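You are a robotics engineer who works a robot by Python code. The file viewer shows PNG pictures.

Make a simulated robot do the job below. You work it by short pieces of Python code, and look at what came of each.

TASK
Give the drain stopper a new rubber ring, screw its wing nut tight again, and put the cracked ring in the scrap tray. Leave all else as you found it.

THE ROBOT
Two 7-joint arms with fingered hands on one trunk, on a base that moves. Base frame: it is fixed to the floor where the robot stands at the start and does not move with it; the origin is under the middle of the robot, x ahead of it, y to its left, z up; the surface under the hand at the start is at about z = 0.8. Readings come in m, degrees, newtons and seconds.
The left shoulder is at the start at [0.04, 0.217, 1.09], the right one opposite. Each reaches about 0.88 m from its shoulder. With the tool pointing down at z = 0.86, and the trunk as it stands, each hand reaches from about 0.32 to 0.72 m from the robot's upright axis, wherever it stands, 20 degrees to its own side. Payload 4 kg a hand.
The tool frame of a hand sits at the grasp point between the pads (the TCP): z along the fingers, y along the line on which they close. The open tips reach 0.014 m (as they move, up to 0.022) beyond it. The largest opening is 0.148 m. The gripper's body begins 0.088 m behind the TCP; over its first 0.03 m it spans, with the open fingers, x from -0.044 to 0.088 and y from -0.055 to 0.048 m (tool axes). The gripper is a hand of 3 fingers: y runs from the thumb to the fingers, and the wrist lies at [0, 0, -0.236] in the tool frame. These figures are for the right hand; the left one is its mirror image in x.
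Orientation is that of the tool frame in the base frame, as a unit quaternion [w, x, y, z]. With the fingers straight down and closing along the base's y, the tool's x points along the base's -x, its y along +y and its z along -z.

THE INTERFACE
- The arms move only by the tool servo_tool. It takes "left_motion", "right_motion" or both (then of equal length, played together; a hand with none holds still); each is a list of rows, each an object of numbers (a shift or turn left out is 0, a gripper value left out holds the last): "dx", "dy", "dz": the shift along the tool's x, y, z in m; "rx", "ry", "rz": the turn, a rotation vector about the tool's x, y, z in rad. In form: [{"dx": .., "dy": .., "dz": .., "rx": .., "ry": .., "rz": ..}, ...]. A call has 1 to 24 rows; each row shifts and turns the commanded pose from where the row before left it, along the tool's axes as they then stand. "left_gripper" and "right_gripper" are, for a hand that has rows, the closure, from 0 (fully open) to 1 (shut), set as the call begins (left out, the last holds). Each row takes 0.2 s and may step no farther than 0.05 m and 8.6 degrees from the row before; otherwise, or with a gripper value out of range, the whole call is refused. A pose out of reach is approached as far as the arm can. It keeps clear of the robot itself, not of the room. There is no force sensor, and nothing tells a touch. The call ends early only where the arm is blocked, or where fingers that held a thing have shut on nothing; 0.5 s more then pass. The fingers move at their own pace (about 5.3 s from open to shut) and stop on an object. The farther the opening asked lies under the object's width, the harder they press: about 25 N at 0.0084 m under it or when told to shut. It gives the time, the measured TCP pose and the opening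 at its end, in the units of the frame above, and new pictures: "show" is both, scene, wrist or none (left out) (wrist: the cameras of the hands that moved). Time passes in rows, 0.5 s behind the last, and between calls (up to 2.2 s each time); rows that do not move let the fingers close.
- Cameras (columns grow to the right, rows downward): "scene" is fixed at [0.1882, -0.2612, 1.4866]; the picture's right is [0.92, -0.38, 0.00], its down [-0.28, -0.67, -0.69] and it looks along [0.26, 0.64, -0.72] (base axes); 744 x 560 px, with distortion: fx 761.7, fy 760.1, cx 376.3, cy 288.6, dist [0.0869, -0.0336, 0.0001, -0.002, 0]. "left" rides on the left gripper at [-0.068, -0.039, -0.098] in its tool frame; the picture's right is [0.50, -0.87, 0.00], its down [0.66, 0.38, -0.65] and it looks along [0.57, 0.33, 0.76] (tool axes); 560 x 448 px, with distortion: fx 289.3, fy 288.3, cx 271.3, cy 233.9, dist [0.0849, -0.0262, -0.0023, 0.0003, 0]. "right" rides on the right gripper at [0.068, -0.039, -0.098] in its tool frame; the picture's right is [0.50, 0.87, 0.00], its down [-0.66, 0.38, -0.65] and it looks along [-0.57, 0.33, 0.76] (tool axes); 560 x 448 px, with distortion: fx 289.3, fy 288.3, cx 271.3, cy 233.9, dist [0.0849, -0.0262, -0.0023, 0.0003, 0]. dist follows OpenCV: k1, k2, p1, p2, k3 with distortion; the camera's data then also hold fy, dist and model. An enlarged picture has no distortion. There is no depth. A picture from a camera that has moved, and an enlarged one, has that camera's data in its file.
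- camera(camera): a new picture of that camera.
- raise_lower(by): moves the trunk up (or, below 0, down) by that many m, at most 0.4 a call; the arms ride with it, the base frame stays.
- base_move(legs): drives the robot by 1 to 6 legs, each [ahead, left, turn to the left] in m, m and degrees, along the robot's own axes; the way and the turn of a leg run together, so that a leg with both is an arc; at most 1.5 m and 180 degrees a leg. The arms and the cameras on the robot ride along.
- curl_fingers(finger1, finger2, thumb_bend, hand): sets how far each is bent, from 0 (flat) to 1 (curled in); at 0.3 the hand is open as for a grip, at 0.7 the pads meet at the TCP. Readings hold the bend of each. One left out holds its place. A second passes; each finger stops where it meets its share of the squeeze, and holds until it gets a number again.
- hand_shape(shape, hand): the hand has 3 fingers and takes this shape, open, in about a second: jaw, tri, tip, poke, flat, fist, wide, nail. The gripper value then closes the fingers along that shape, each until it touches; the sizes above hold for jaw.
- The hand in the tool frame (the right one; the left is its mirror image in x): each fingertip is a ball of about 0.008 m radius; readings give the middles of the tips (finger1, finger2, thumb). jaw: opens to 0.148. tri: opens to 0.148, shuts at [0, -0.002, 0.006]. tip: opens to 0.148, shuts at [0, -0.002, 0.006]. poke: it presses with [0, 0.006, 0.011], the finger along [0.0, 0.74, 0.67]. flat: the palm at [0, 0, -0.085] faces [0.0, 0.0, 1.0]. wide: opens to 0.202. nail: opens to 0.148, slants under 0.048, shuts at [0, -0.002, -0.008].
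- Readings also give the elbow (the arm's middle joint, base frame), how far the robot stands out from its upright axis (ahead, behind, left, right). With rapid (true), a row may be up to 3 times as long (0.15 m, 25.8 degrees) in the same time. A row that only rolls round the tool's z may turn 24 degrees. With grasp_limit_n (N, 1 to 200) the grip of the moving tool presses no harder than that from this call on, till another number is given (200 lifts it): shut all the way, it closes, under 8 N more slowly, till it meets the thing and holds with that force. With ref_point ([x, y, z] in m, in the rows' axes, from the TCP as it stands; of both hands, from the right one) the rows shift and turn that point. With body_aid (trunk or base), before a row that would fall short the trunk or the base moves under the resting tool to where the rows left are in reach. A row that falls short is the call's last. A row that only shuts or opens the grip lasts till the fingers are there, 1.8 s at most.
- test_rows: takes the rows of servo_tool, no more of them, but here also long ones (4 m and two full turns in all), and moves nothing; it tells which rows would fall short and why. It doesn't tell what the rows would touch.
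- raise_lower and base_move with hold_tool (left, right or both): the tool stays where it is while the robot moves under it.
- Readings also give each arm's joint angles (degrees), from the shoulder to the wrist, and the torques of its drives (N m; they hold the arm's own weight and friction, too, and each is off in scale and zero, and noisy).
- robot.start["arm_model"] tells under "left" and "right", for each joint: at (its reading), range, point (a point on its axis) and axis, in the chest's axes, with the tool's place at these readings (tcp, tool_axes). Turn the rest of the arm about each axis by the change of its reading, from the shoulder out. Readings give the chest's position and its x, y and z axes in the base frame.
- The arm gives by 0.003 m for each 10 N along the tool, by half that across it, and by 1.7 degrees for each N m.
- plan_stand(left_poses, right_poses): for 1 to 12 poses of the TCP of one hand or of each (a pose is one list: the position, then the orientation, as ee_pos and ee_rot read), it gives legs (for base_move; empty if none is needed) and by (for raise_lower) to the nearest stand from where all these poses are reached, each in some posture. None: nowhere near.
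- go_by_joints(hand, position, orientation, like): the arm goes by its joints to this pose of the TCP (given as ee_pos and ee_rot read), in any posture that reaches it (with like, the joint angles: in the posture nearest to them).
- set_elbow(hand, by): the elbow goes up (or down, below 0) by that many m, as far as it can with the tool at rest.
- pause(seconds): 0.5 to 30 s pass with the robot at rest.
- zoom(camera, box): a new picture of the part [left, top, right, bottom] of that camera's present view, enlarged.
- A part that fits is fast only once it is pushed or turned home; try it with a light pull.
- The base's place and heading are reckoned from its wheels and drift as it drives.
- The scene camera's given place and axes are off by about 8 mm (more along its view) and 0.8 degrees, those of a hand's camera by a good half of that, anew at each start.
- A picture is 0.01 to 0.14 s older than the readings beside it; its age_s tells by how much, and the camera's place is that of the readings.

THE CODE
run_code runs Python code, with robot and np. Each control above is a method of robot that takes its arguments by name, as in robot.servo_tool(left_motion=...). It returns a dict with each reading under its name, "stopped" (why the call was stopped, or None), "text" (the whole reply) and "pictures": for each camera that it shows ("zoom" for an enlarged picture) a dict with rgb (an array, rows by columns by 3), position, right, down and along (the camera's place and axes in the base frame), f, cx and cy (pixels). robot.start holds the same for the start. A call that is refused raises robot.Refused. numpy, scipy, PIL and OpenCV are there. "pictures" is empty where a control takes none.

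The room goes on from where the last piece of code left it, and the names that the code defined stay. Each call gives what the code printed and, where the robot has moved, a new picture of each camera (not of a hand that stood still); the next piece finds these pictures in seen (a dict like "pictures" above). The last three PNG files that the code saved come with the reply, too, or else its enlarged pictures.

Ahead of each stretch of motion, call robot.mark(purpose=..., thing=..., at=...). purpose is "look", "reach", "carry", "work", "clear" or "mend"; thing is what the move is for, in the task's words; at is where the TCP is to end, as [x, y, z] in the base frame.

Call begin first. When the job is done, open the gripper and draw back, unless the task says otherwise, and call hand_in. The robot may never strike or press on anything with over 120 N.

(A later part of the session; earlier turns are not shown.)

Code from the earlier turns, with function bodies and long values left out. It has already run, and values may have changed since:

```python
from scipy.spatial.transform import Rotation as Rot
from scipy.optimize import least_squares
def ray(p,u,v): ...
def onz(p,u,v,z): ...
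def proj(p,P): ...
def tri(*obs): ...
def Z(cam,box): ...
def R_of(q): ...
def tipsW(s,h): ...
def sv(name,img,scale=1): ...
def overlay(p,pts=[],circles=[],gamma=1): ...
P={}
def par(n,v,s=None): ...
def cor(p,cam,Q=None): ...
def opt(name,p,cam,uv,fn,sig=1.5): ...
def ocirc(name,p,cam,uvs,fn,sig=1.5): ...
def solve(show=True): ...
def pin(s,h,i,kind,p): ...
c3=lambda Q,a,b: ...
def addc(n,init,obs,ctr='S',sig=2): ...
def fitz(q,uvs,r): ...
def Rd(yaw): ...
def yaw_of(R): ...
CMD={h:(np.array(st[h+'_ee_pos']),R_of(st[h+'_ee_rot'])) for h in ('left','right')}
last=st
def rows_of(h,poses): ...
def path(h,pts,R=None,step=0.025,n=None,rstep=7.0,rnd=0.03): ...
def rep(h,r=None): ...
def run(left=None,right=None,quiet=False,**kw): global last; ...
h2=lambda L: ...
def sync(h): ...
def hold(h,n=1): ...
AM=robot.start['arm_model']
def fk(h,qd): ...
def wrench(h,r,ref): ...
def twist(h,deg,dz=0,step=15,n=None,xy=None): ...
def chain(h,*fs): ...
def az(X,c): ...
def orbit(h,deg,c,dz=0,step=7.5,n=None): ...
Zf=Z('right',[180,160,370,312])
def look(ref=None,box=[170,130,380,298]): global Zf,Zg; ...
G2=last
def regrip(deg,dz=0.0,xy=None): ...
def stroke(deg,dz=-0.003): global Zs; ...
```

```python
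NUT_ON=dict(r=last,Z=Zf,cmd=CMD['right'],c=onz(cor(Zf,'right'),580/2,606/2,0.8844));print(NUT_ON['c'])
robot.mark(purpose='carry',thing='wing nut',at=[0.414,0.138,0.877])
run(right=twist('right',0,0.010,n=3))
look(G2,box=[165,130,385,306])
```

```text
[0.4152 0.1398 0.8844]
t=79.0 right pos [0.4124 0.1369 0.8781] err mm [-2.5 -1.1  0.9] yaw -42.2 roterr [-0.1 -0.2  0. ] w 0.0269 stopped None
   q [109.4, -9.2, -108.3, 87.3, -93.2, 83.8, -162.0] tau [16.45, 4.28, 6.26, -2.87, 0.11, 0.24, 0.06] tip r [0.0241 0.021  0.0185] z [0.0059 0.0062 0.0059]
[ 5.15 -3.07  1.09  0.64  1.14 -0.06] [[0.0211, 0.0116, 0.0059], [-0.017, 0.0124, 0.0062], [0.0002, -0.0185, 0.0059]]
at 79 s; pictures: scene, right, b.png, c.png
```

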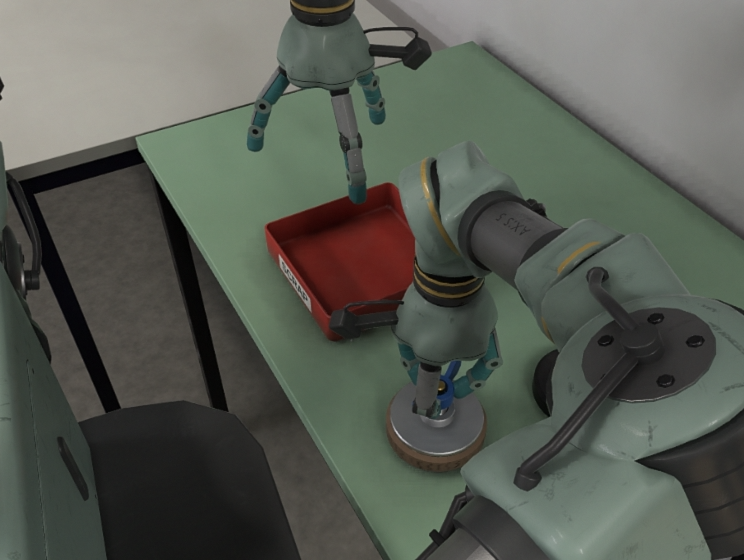

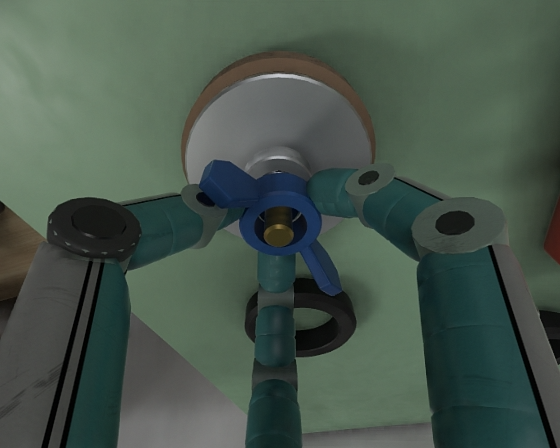

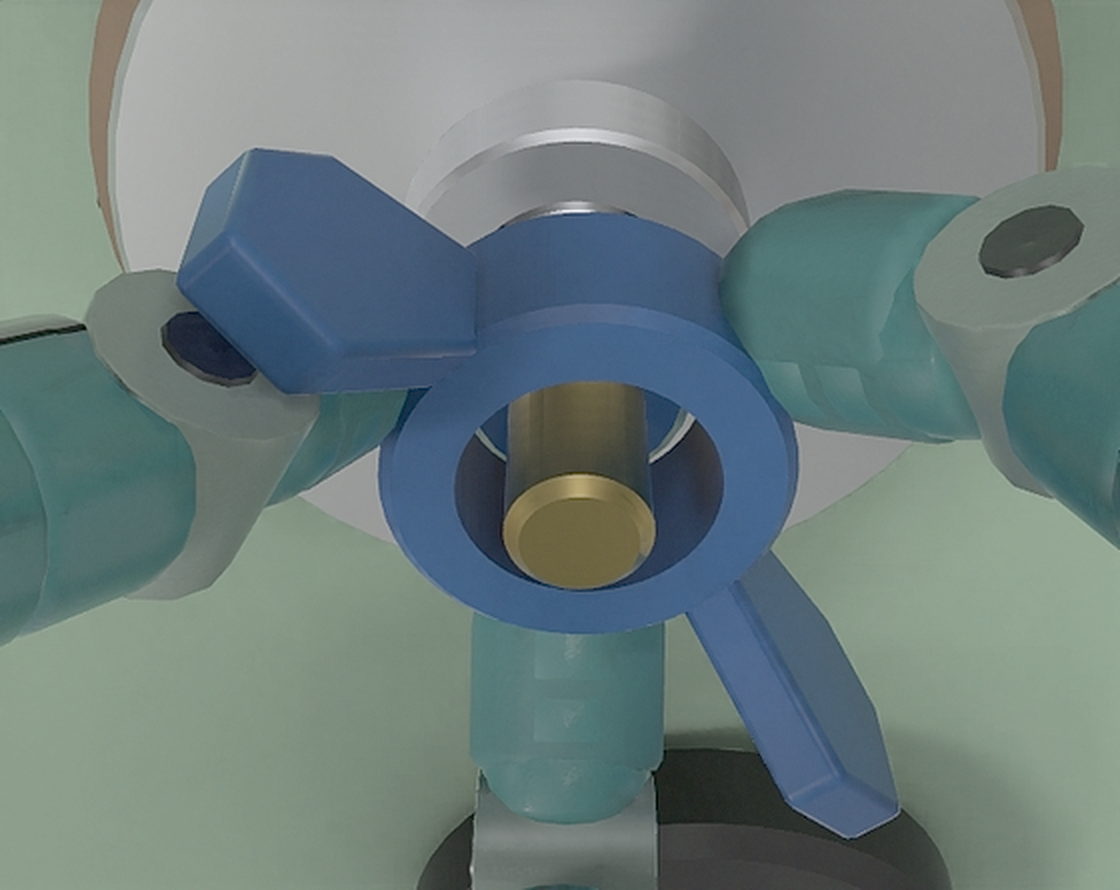

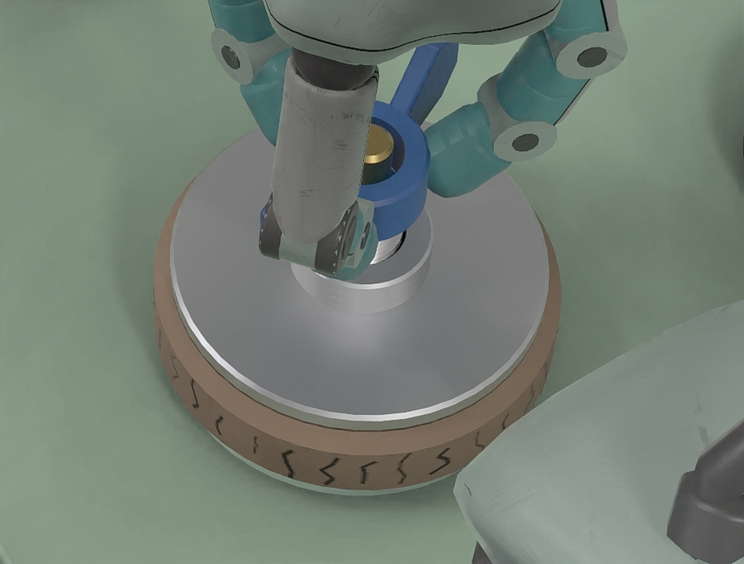

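```python
S=onz(cor(Zf,'right'),579/2,543/2,0.8844)[:2];print(S)
p=CMD['right'][0]
rp=chain('right',lambda:twist('right',0,0.036,n=3),lambda:path('right',[[p[0],p[1],0.945],[0.44,-0.15,0.95]],Rd(-100),n=14))
sync('left')
lp=hold('left',5)+path('left',[[S[0],S[1]+0.01,0.97],[S[0],S[1],0.915]],Rd(30),n=15)
rp=rp+[rp[-1]]*(len(lp)-len(rp))
print([round(float(np.linalg.norm(a[0]-b[0])),2) for a,b in zip(lp,rp)])
t=robot.test_rows(left_motion=rows_of('left',lp),right_motion=rows_of('right',rp))['text'];print(t)
if t.startswith('every'):
    robot.mark(purpose='reach',thing='top plate of the drain stopper',at=[float(S[0]),float(S[1]),0.915])
    run(left=lp,right=rp,left_gripper=0.55)
    L1=last
    La=Z('left',[170,30,380,215]);Lb=Z('scene',[360,330,520,490])
    cs=[([*S,P['plate'][0]],P['plate'][1]),([*S,P['colbot'][0]],P['colbot'][1])]
    sv('a.png',overlay(cor(La,'left'),[[*S,0.8844]],cs,gamma=.7),2);sv('b.png',overlay(cor(Lb,'scene'),[[*S,0.8844]],cs,gamma=.7),2)
```

```text
[0.4152 0.1387]
[0.28, 0.28, 0.27, 0.27, 0.27, 0.29, 0.29, 0.29, 0.3, 0.3, 0.3, 0.3, 0.31, 0.31, 0.31, 0.31, 0.3, 0.29, 0.29, 0.29]
every row is in reach
left fingertips at the last pose, as now bent (base frame): [[0.456, 0.209, 0.911], [0.333, 0.138, 0.911], [0.456, 0.067, 0.911]]
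right fingertips at the last pose, as now bent (base frame): [[0.454, -0.132, 0.945], [0.448, -0.169, 0.945], [0.42, -0.147, 0.945]]
t=84.3 left pos [0.4148 0.1384 0.9173] err mm [-0.4 -0.3  2.3] yaw 29.8 roterr [ 0.2  0.1 -0.2] w 0.0659 stopped None
   q [-62.3, 146.6, 66.5, 119.2, -98.6, 87.0, -7.0] tau [15.04, 1.39, 6.07, -2.05, 0.01, 0.16, -0.11] tip r [0.0419 0.0414 0.0409] z [0.0059 0.0062 0.0065]
t=84.3 right pos [ 0.4386 -0.1503  0.9498] err mm [-1.4 -0.3 -0.2] yaw -99.7 roterr [-0.1  0.1  0.3] w 0.0261 stopped None
   q [121.1, 34.1, -113.5, 113.0, -95.1, 90.9, -126.2] tau [14.05, -2.06, 6.44, -3.95, 0.18, 0.11, 0.05] tip r [0.0235 0.0212 0.0198] z [0.0059 0.0056 0.0066]
at 84 s; pictures: scene, right, left, a.png, b.png
```

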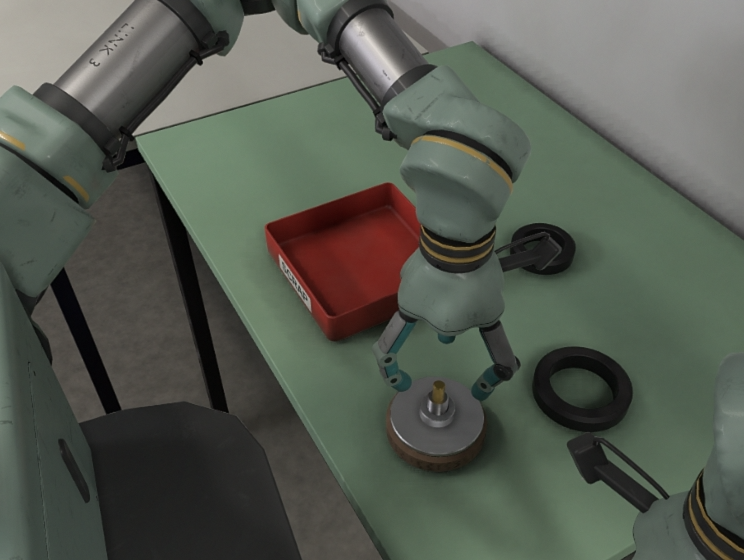

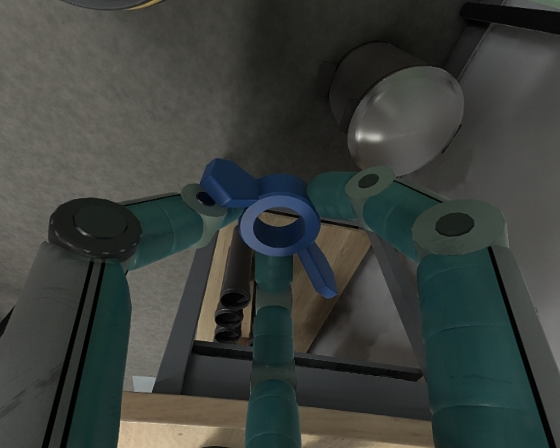

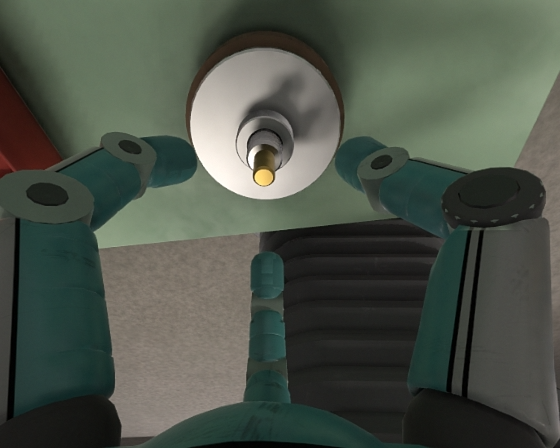

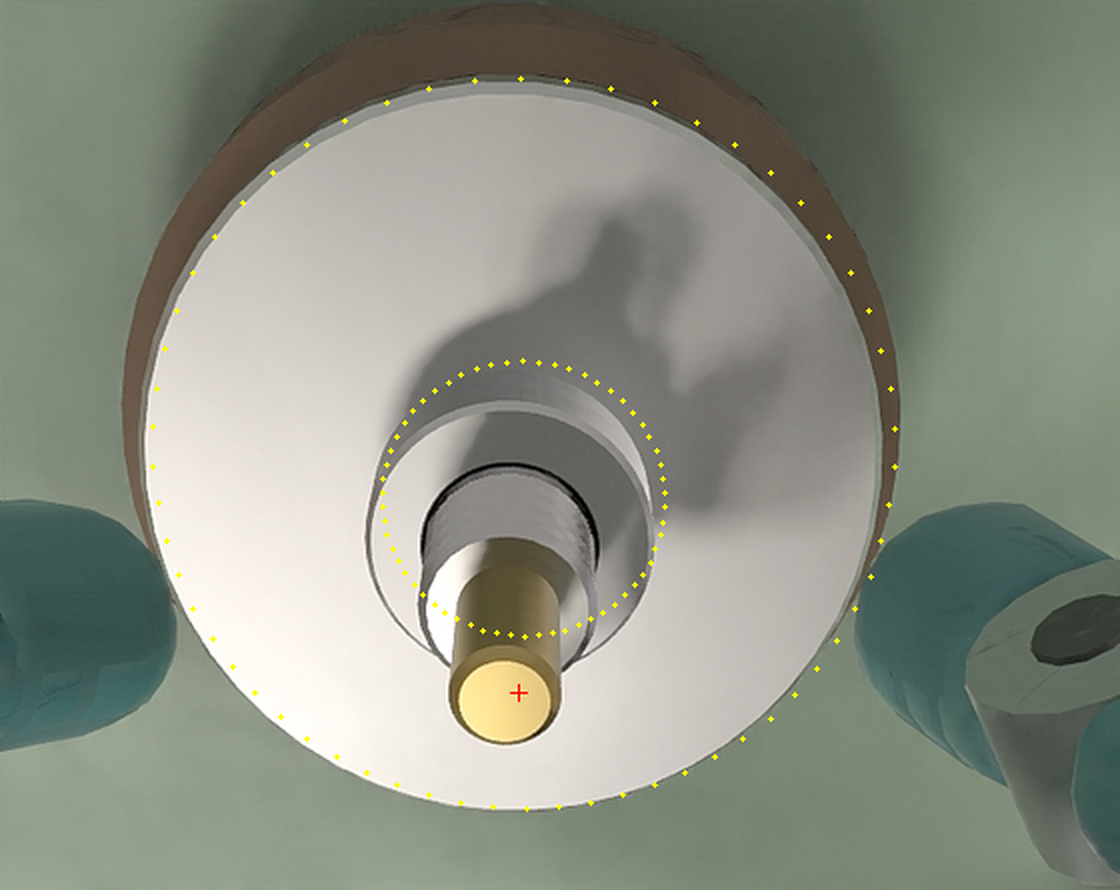

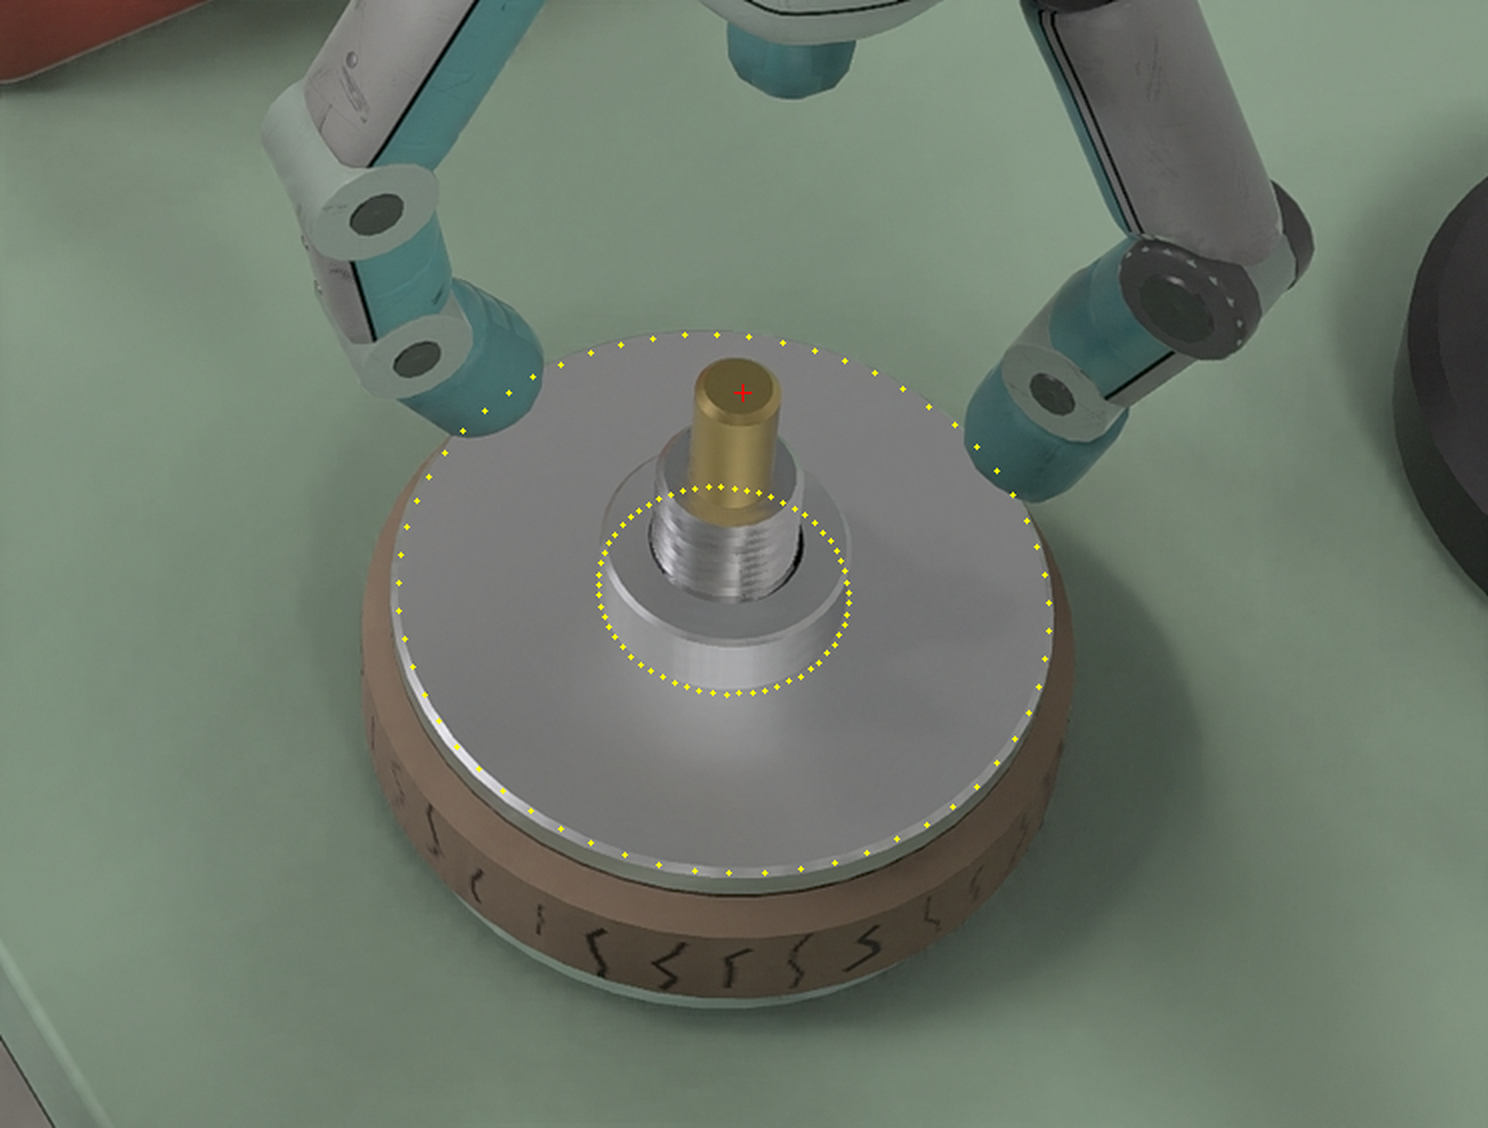

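```python
par('S2',S)
opt('s2r',Zf,'right',(579/2,543/2),lambda Q:c3(Q,'S2','studz'),3)
opt('s2l',La,'left',(504/2,701/2),lambda Q:c3(Q,'S2','studz'));opt('s2s',Lb,'scene',(738/2,387/2),lambda Q:c3(Q,'S2','studz'))
addc('plate',None,[(La,'left',h2([(146,440),(200,258),(340,128),(510,88),(690,128),(820,255),(878,440),(830,635),(690,770),(515,810),(340,765),(195,620)])),(Lb,'scene',h2([(396,600),(460,430),(700,330),(960,425),(1048,610),(950,805),(730,872),(490,782)]))],ctr='S2')
Lc=Z('scene',[520,335,645,440]);sv('a.png',overlay(cor(Lc,'scene'),[],[(c3(P,'bg',n),P[n][1]) for n in ('bgi','bgo')]+[(c3(P,'bg','tz'),P['bgb'][0])],gamma=.6),2)
solve()
for tgt in ([[*S,0.822]],[[0.584,0.126,0.93],[0.584,0.126,0.82]],[[0.495,0.242,0.93],[0.495,0.242,0.82]]):
    print(robot.test_rows(left_motion=rows_of('left',path('left',tgt)))['text'])
```

```text
scene [ 0.0185 -0.0063 -0.0081 -0.0023  0.0031 -0.0011] +- [0.0027 0.0022 0.0017 0.0017 0.0021 0.0016]
left [-0.0102  0.0036 -0.0001 -0.0001  0.0047 -0.0023] +- [0.004  0.0044 0.0036 0.0008 0.0008 0.0007]
right [ 0.0068 -0.0011 -0.0003 -0.0003 -0.0002  0.0045] +- [0.0027 0.0024 0.0019 0.0005 0.0006 0.0007]
pinD [-0.0034 -0.0219  0.0085] +- [0.0003 0.0008 0.0005]
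pinM [-0.0149 -0.0533  0.0083] +- [0.0006 0.0013 0.0013]
tz [0.8039] +- [0.0028]
S [0.4102 0.1375] +- [0.0004 0.0003]
studz [0.8847] +- [0.0007]
plate [0.8369 0.0472] +- [0.0008 0.0002]
sm [0.6602 0.3376] +- [0.0022 0.0025]
smi [0.8268 0.0277] +- [0.0027 0.0002]
smb [0.0268] +- [0.0009]
bg [0.5827 0.1256] +- [0.0019 0.0015]
bgi [0.8262 0.0361] +- [0.0029 0.0004]
bgb [0.0358] +- [0.0006]
bgo [0.8227 0.0514] +- [0.003  0.0006]
trz [0.8452] +- [0.0014]
t1 [0.3328 0.4781] +- [0.0011 0.0015]
t2 [0.5149 0.5025] +- [0.0011 0.0017]
t3 [0.3562 0.2995] +- [0.001 0.001]
t4 [0.5375 0.323 ] +- [0.0015 0.002 ]
tc [0.2167 0.8004] +- [0.0017 0.0044]
nuttop [0.8641 0.0162] +- [0.0008 0.0002]
nutbot [0.8484 0.0171] +- [0.0012 0.0003]
colbot [0.8379 0.0181] +- [0.0013 0.0004]
oldo [0.8265 0.0511] +- [0.0015 0.0005]
studr [0.8829 0.0062] +- [0.0012 0.0004]
S2 [0.4145 0.1394] +- [0.0004 0.0004]
  res plate [ 0.5  3.6  1.7  0.3 -1.2 -1.8  2.2  0.1  0.2  0.7  0.7]
left hand would fall short: row 3, 4, 5 (row 3: joint 1, 2 at its end (1 is at the shoulder); short by 0.023 m and 0.0 degrees; another posture of the arm reaches the last pose; with body_aid the robot looks for a place from which the rows are in reach)
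left fingertips at the last pose, as now bent (base frame): [[0.436, 0.174, 0.818], [0.374, 0.138, 0.818], [0.436, 0.103, 0.818]]
left hand would fall short: row 2, 3, 4, 5, 6, 7, 8, 9, 10, 11 (row 2: joint 1, 2 at its end (1 is at the shoulder); short by 0.009 m and 0.0 degrees; another posture of the arm reaches the last pose; with body_aid the robot looks for a place from which the rows are in reach)
left fingertips at the last pose, as now bent (base frame): [[0.605, 0.162, 0.816], [0.543, 0.126, 0.816], [0.605, 0.09, 0.816]]
every row is in reach
left fingertips at the last pose, as now bent (base frame): [[0.516, 0.278, 0.816], [0.453, 0.242, 0.816], [0.516, 0.206, 0.816]]
at 84 s; pictures: scene, a.png
```

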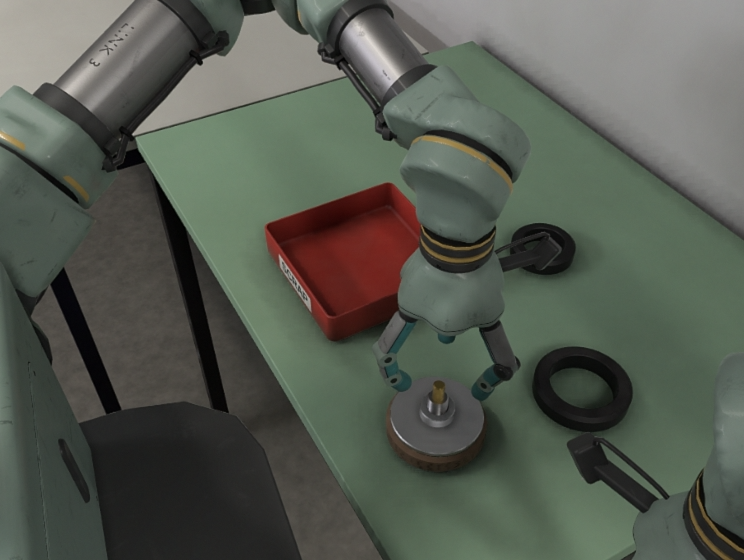

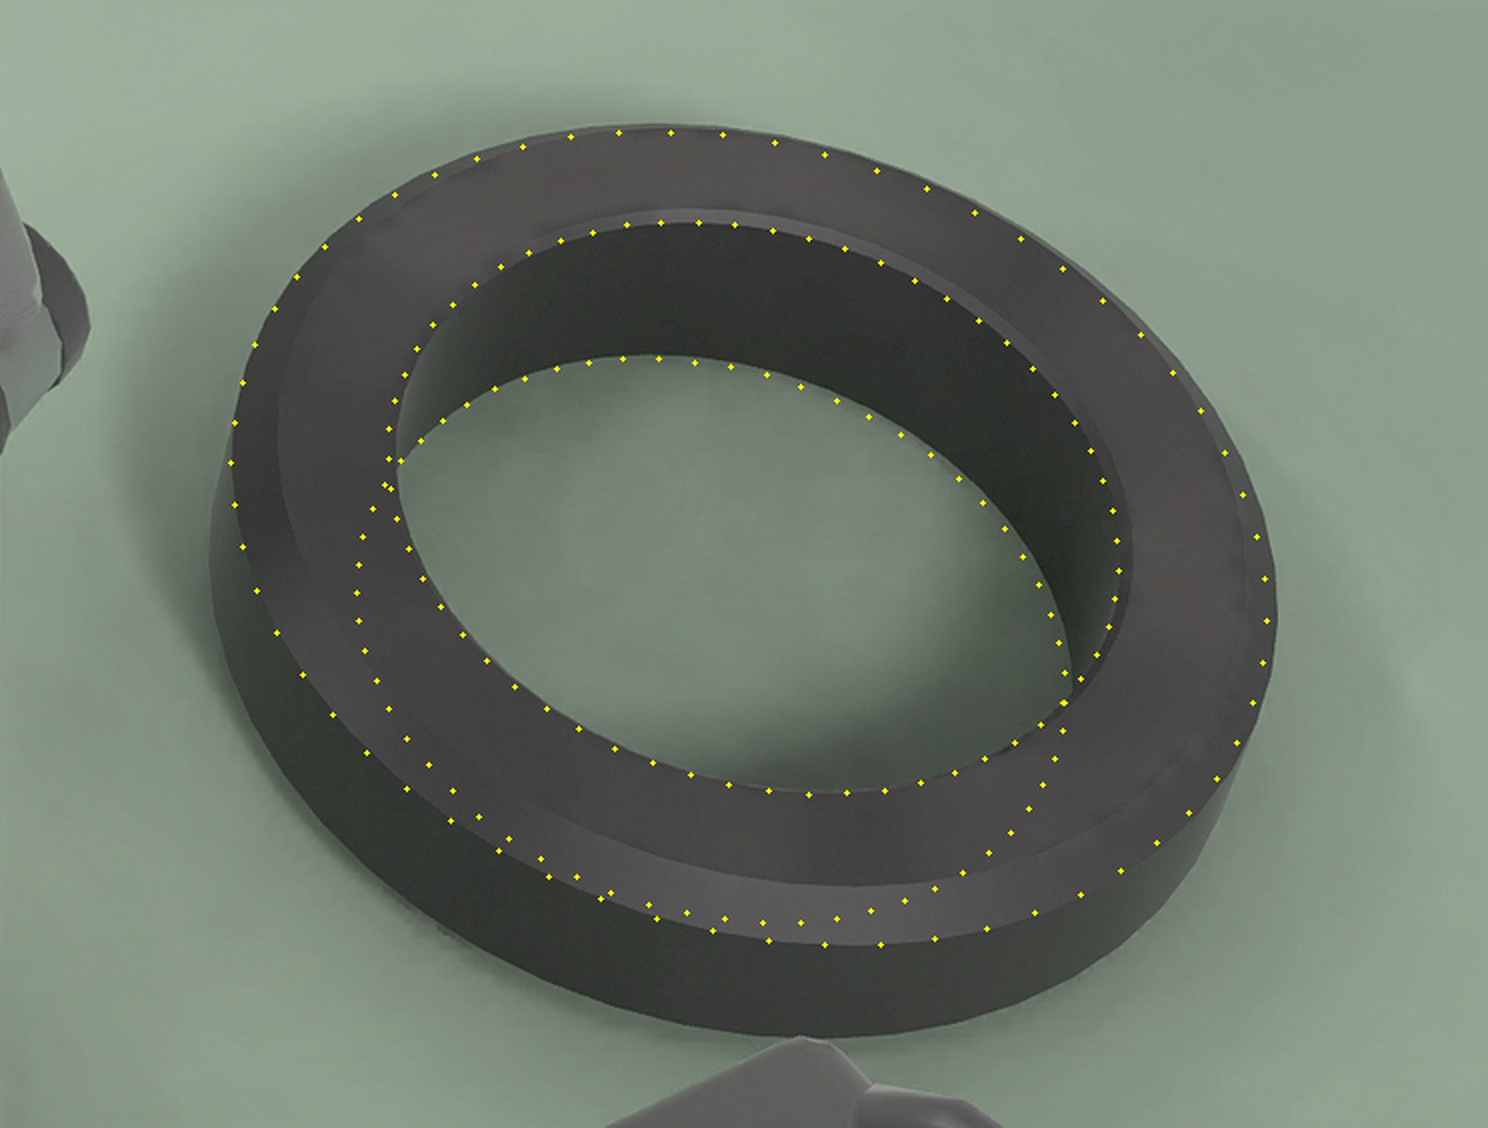

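```python
def ik(h,p,R,q0,dz=0,margin=2):
    rg=np.array(AM[h]['range']);cp=np.array(last['chest position'])+[0,0,dz];Ca=np.array(last['chest axes']).T
    def f(q):
        a,b,_,_=fk(h,q);return np.r_[(cp+Ca@a-p)*1e3,Rot.from_matrix(Ca@b@R.T).as_rotvec()*300,(q-q0)*0.002]
    r=least_squares(f,np.clip(q0,rg[:,0]+margin+.01,rg[:,1]-margin-.01),bounds=(rg[:,0]+margin,rg[:,1]-margin))
    return r.x.round(0),round(float(np.linalg.norm(r.fun[:6])),1)
ql=np.array(last['left_joint angles']);qr=np.array(last['right_joint angles'])
for dz in (0,-0.06,-0.1,-0.14,-0.18,-0.22):
    print(dz,[ik('left',np.array(p),Rd(30),ql,dz,0.5) for p in ([.4145,.139,.824],[.583,.126,.82],[.4145,.139,.92])],ik('right',np.array([.44,-.15,.95]),Rd(-100),qr,dz))
for p in ([.4145,.139,.824],[.583,.126,.82],[.4145,.139,.92],[.44,.4,.83]):
    print(ik('left',np.array(p),Rd(30),np.array([110,33,-110,119,-98,87,-7.])))
print(last['left_elbow'])
```

```text
0 [(array([ -65.,  146.,   53.,  122., -103.,   68.,    2.]), 21.3), (array([-65., 146.,  51.,  99., -90.,  62., -22.]), 95.0), (array([-62., 146.,  66., 118., -98.,  87.,  -8.]), 0.0)] (array([ 121.,   33., -114.,  112.,  -95.,   91., -127.]), 0.0)
-0.06 [(array([ -65.,  146.,   64.,  120., -101.,   83.,   -4.]), 1.5), (array([-65., 146.,  59.,  96., -92.,  75., -27.]), 77.7), (array([-56., 146.,  69., 115., -93.,  94., -15.]), 0.0)] (array([ 127.,   33., -112.,  107.,  -91.,   98., -134.]), 0.0)
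-0.1 [(array([-62., 146.,  67., 118., -98.,  88.,  -9.]), 0.0), (array([-65., 146.,  65.,  93., -95.,  83., -31.]), 70.6), (array([-52., 146.,  71., 112., -90.,  99., -20.]), 0.0)] (array([ 131.,   32., -111.,  103.,  -89.,  103., -139.]), 0.0)
-0.14 [(array([-57., 146.,  68., 116., -94.,  92., -13.]), 0.0), (array([-65., 146.,  70.,  91., -98.,  92., -34.]), 67.0), (array([-52., 146.,  77., 107., -93., 109., -25.]), 0.0)] (array([ 135.,   31., -111.,   98.,  -87.,  108., -144.]), 0.0)
-0.18 [(array([-53., 146.,  70., 113., -91.,  97., -18.]), 0.0), (array([ -65.,  146.,   76.,   88., -101.,  100.,  -38.]), 67.0), (array([ -57.,  146.,   90.,  103., -103.,  126.,  -32.]), 2.6)] (array([ 138.,   29., -112.,   93.,  -87.,  114., -151.]), 0.0)
-0.22 [(array([-52., 146.,  74., 109., -91., 104., -23.]), 0.0), (array([ -65.,  146.,   82.,   86., -106.,  108.,  -42.]), 70.4), (array([ -52.,  146.,   90.,   99., -102.,  130.,  -37.]), 11.5)] (array([ 142.,   26., -113.,   86.,  -87.,  121., -158.]), 0.0)
(array([ 105.,   33., -115.,  119., -111.,   82.,   -1.]), 0.0)
(array([ 100.,   20., -115.,   74.,  -99.,   85.,  -35.]), 0.0)
(array([ 116.,   34., -111.,  118., -100.,   90.,   -9.]), 0.0)
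(array([ 114.,   65., -127.,  106., -109.,   87.,  -49.]), 0.0)
[0.3317, 0.3947, 1.2292]
at 84 s; pictures: none, as the robot has not moved
```

```python
qs=np.array([97,-7,-95,87,-115,102,134.])
for th,sx in ((-10,0),(-14,0),(-18,0),(-22,0)):
  for dz in (0,-0.08):
    M=Rot.from_euler('z',-th,degrees=True).as_matrix();T_=lambda p:M@(np.array(p)-[sx,0,0])
    print(th,dz,[ (lambda r:(list(r[0][:2]),r[1]))(ik('left',T_(p),M@Rd(30),np.array([-40,135,50,110,-90,85,-10.]),dz,2)) for p in ([.4145,.139,.824],[.583,.126,.82],[.583,.126,.92],[.44,.40,.83])],ik('right',T_([.4145,.139,.86]),M@Rd(10),qs,dz))
qq=lambda R:[float(x) for x in Rot.from_matrix(R).as_quat()[[3,0,1,2]]]
print(last['text'])
```

```text
-10 0 [([np.float64(-64.0), np.float64(139.0)], 0.0), ([np.float64(-64.0), np.float64(145.0)], 37.5), ([np.float64(-64.0), np.float64(145.0)], 9.3), ([np.float64(-37.0), np.float64(102.0)], 0.0)] (array([  96.,  -19.,  -95.,   75., -115.,  102.,  132.]), 0.0)
-10 -0.08 [([np.float64(-52.0), np.float64(138.0)], 0.0), ([np.float64(-64.0), np.float64(145.0)], 13.0), ([np.float64(-64.0), np.float64(145.0)], 4.9), ([np.float64(-18.0), np.float64(107.0)], 0.0)] (array([ 105.,  -19.,  -91.,   73., -110.,  108.,  127.]), 0.0)
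-14 0 [([np.float64(-62.0), np.float64(134.0)], 0.0), ([np.float64(-64.0), np.float64(145.0)], 11.1), ([np.float64(-58.0), np.float64(144.0)], 0.0), ([np.float64(-14.0), np.float64(112.0)], 0.0)] (array([  91.,  -21.,  -90.,   75., -123.,  107.,  128.]), 11.8)
-14 -0.08 [([np.float64(-49.0), np.float64(133.0)], 0.0), ([np.float64(-60.0), np.float64(144.0)], 0.0), ([np.float64(-52.0), np.float64(145.0)], 0.0), ([np.float64(-2.0), np.float64(117.0)], 0.0)] (array([ 105.,  -21.,  -90.,   73., -109.,  106.,  127.]), 12.1)
-18 0 [([np.float64(-60.0), np.float64(128.0)], 0.0), ([np.float64(-64.0), np.float64(140.0)], 0.0), ([np.float64(-55.0), np.float64(138.0)], 0.0), ([np.float64(-6.0), np.float64(119.0)], 0.0)] (array([  91.,  -21.,  -90.,   79., -122.,  104.,  129.]), 32.0)
-18 -0.08 [([np.float64(-46.0), np.float64(128.0)], 0.0), ([np.float64(-57.0), np.float64(138.0)], 0.0), ([np.float64(-48.0), np.float64(140.0)], 0.0), ([np.float64(5.0), np.float64(123.0)], 0.0)] (array([ 106.,  -21.,  -90.,   76., -107.,  102.,  128.]), 31.8)
-22 0 [([np.float64(-57.0), np.float64(122.0)], 0.0), ([np.float64(-64.0), np.float64(133.0)], 0.0), ([np.float64(-52.0), np.float64(133.0)], 0.0), ([np.float64(-1.0), np.float64(123.0)], 0.0)] (array([  91.,  -21.,  -90.,   81., -121.,  101.,  129.]), 52.0)
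-22 -0.08 [([np.float64(-43.0), np.float64(122.0)], 0.0), ([np.float64(-54.0), np.float64(133.0)], 0.0), ([np.float64(-44.0), np.float64(135.0)], 0.0), ([np.float64(11.0), np.float64(127.0)], 0.0)] (array([ 106.,  -21.,  -90.,   79., -104.,   97.,  128.]), 51.2)
time_s: 84.3
left_ee_pos: [0.4148, 0.1384, 0.9173]
left_ee_rot: [0.0, -0.257, 0.966, 0.002]
left_grip_width: 0.0659
left_shape: jaw
left_bend: [0.52, 0.52, 0.52]
left_fingertips: [[-0.036, 0.0214, 0.0059], [0.0357, 0.0209, 0.0062], [-0.0003, -0.0409, 0.0065]]
left_joint angles: [-62.3, 146.6, 66.5, 119.2, -98.6, 87.0, -7.0]
left_joint torques: [15.04, 1.39, 6.07, -2.05, 0.01, 0.16, -0.11]
left_elbow: [0.3317, 0.3947, 1.2292]
right_ee_pos: [0.4386, -0.1503, 0.9498]
right_ee_rot: [0.0, 0.764, 0.645, -0.001]
right_grip_width: 0.0261
right_shape: jaw
right_bend: [0.62, 0.63, 0.64]
right_fingertips: [[0.0194, 0.0133, 0.0059], [-0.0179, 0.0113, 0.0056], [0.0002, -0.0198, 0.0066]]
right_joint angles: [121.1, 34.1, -113.5, 113.0, -95.1, 90.9, -126.2]
right_joint torques: [14.05, -2.06, 6.44, -3.95, 0.18, 0.11, 0.05]
right_elbow: [0.3153, -0.3969, 1.2417]
left joints allow a turn about the tool's z of: [160.0, -180.0]
right joints allow a turn about the tool's z of: [300.0, -40.0]
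trunk travel left (down, up): [-0.26, 0.246]
robot x, y, heading: [-0.0048, 0.0006, -0.1]
stands out: [0.525, 0.276, 0.467, 0.472]
chest position: [0.0041, -0.0002, 1.0876]
chest axes: [[1.0, 0.0, -0.0044], [0.0, 1.0, 0.0], [0.0044, 0.0, 1.0]]
at 84 s; pictures: none, as the robot has not moved
```

```python
robot.mark(purpose='reach',thing='top plate of the drain stopper',at=[0.4145,0.1394,0.852])
last=robot.base_move(legs=[[0,0,-20]],hold_tool='both');print(last['text'])
for h in ('left','right'): rep(h)
L2=last;S=P['S2'].copy()
La=Z('left',[170,30,380,215]);Lb=Z('scene',[360,330,520,490]);print(Lb['position'])
cs=[([*S,P['plate'][0]],P['plate'][1]),([*S,P['colbot'][0]],P['colbot'][1])]
sv('a.png',overlay(cor(La,'left'),[[*S,0.8847]],cs,gamma=.7),2);sv('b.png',overlay(cor(Lb,'scene'),tipsW(last,'left'),cs,gamma=.7),2)
```

```text
time_s: 88.8
left_ee_pos: [0.4151, 0.1372, 0.9168]
left_ee_rot: [0.001, -0.256, 0.967, -0.002]
left_grip_width: 0.0659
left_shape: jaw
left_bend: [0.52, 0.52, 0.52]
left_fingertips: [[-0.036, 0.0214, 0.0059], [0.0357, 0.0209, 0.0062], [-0.0003, -0.0409, 0.0065]]
left_joint angles: [-52.8, 120.6, 58.6, 135.6, -104.5, 93.5, 1.6]
left_joint torques: [9.66, 5.93, 5.64, -1.75, -0.08, 0.01, -0.02]
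left_elbow: [0.3809, 0.4102, 1.2033]
right_ee_pos: [0.4378, -0.1502, 0.9515]
right_ee_rot: [0.002, 0.767, 0.641, 0.0]
right_grip_width: 0.0258
right_shape: jaw
right_bend: [0.62, 0.63, 0.64]
right_fingertips: [[0.0206, 0.0117, 0.0058], [-0.0179, 0.0113, 0.0056], [0.0002, -0.0198, 0.0066]]
right_joint angles: [116.1, 10.0, -107.9, 94.4, -92.1, 91.0, -139.6]
right_joint torques: [16.54, 2.28, 6.89, -3.44, 0.07, 0.14, 0.01]
right_elbow: [0.2616, -0.3651, 1.244]
trunk travel left (down, up): [-0.26, 0.246]
robot x, y, heading: [0.0012, 0.0011, -20.0]
stands out: [0.524, 0.276, 0.592, 0.314]
chest position: [0.0041, -0.0002, 1.088]
chest axes: [[0.9388, -0.3445, -0.0041], [0.3445, 0.9388, -0.0015], [0.0044, 0.0, 1.0]]
t=88.8 left pos [0.4151 0.1372 0.9168] err mm [-0.1 -1.5  1.8] yaw 29.7 roterr [-0.2 -0.2 -0.3] w 0.0659 stopped None
   q [-52.8, 120.6, 58.6, 135.6, -104.5, 93.5, 1.6] tau [9.66, 5.93, 5.64, -1.75, -0.08, 0.01, -0.02] tip r [0.0419 0.0414 0.0409] z [0.0059 0.0062 0.0065]
t=88.8 right pos [ 0.4378 -0.1502  0.9515] err mm [-2.2 -0.2  1.5] yaw -100.2 roterr [-0.2 -0.1 -0.2] w 0.0258 stopped None
   q [116.1, 10.0, -107.9, 94.4, -92.1, 91.0, -139.6] tau [16.54, 2.28, 6.89, -3.44, 0.07, 0.14, 0.01] tip r [0.0237 0.0212 0.0198] z [0.0058 0.0056 0.0066]
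[ 0.1882 -0.2612  1.4866]
at 89 s; pictures: scene, a.png, b.png
```

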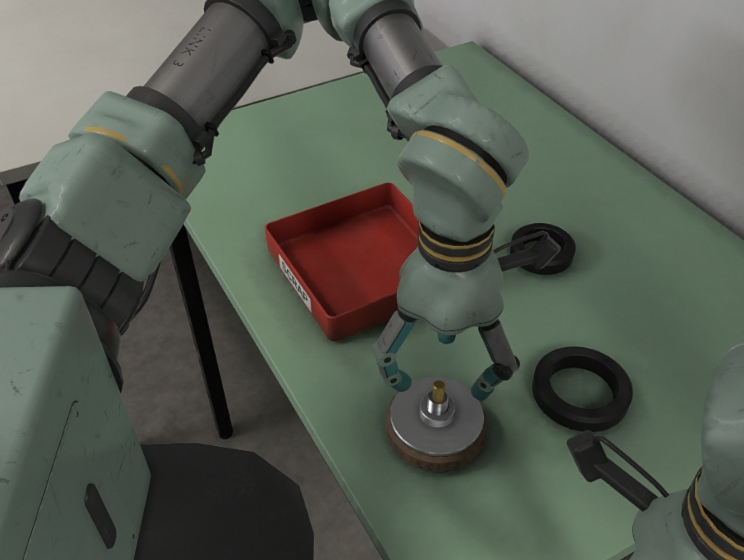

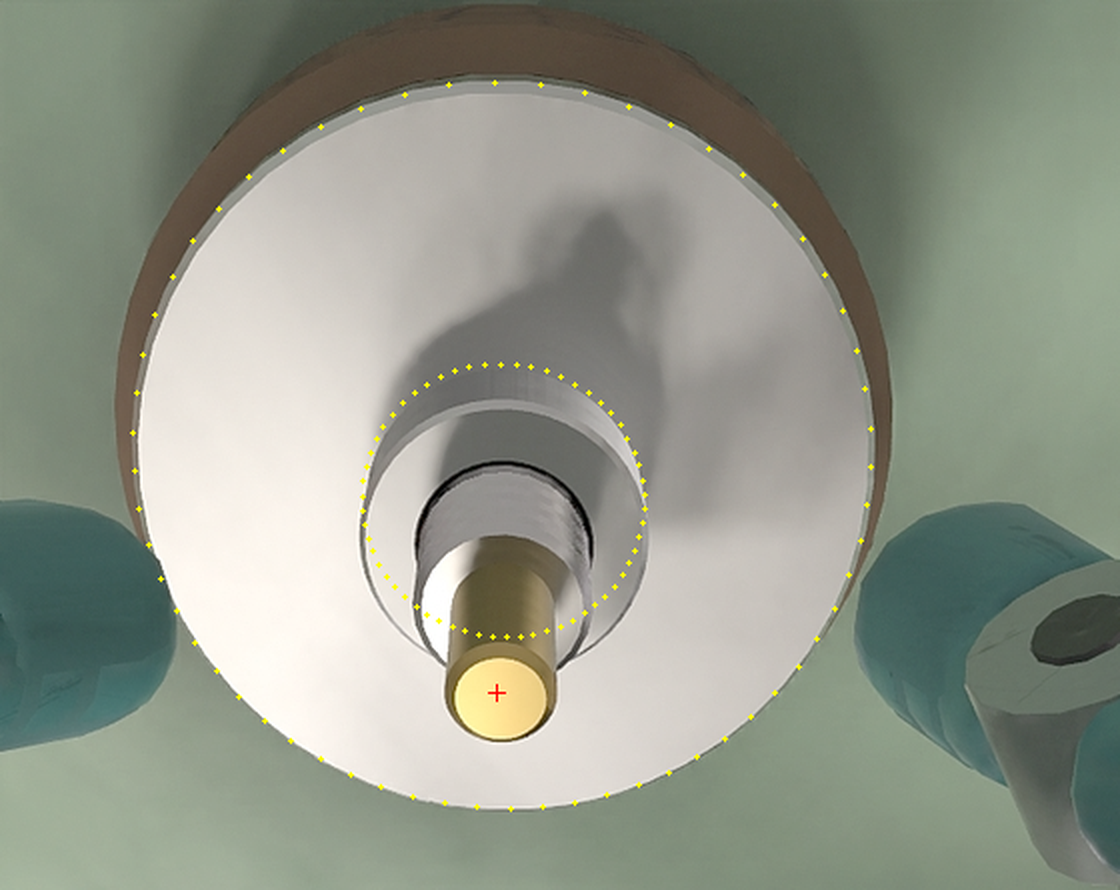

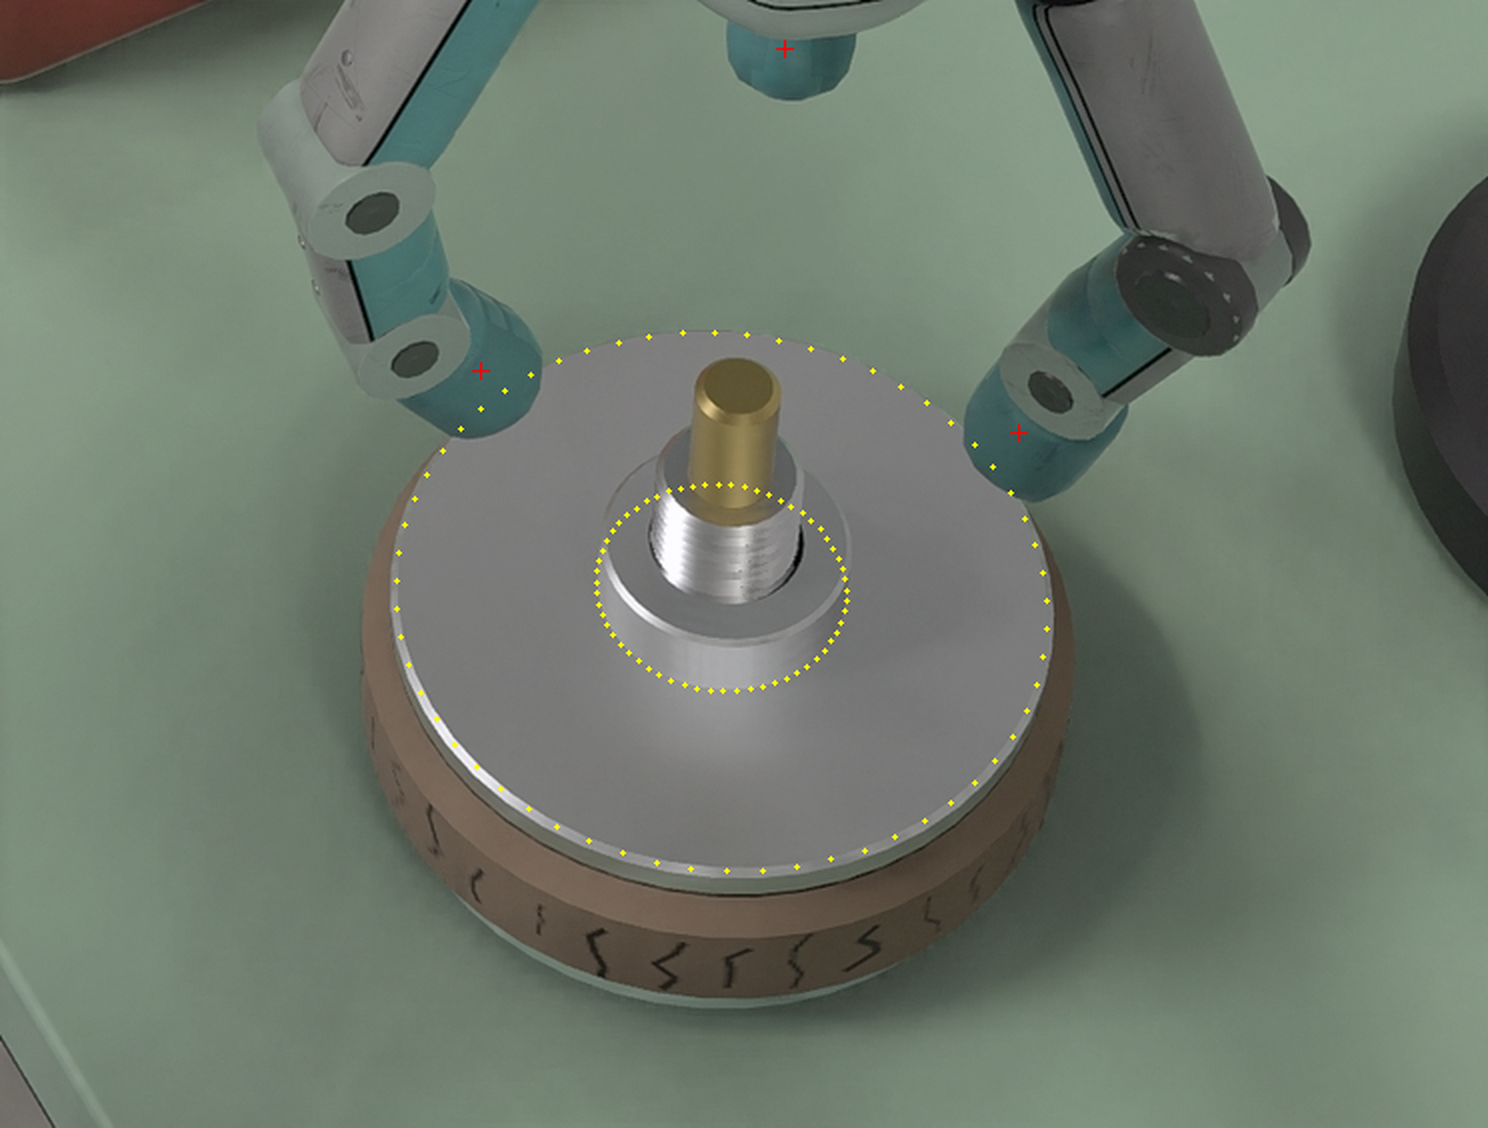

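```python
CMD['left']=(np.array([0.415,0.1378,0.917]),Rd(30))
for tgt in ([[*S,0.822]],[[0.584,0.126,0.93],[0.584,0.126,0.82]],[[0.44,0.40,0.93],[0.44,0.40,0.82]]):
    print(robot.test_rows(left_motion=rows_of('left',path('left',tgt)))['text'].split('\n')[0])
run(left=path('left',[[*S,0.8515]],step=0.014));GL0=last
def lookL(box=[155,90,385,274],ref=None,sbox=[360,330,520,490]):
    global La,Lb
    print(wrench('left',last,ref or GL0),last['left_fingertips'])
    La=Z('left',box);Lb=Z('scene',sbox)
    sv('b.png',overlay(La,gamma=.7),2);sv('c.png',overlay(Lb,gamma=.7),2)
lookL()
```

```text
every row is in reach
every row is in reach
every row is in reach
t=91.6 left pos [0.4153 0.1365 0.8512] err mm [ 0.8 -2.9 -0.3] yaw 29.5 roterr [-0.2 -0.2 -0.5] w 0.0673 stopped None
   q [-52.5, 126.0, 41.0, 137.1, -108.5, 74.3, 12.4] tau [11.23, 4.8, 4.92, -0.83, -0.11, 0.03, 0.01] tip r [0.0411 0.0414 0.0409] z [0.0048 0.0046 0.0065]
[0. 0. 0. 0. 0. 0.] [[-0.0355, 0.0208, 0.0048], [0.0358, 0.0207, 0.0046], [-0.0003, -0.0409, 0.0065]]
at 92 s; pictures: scene, left, b.png, c.png
```

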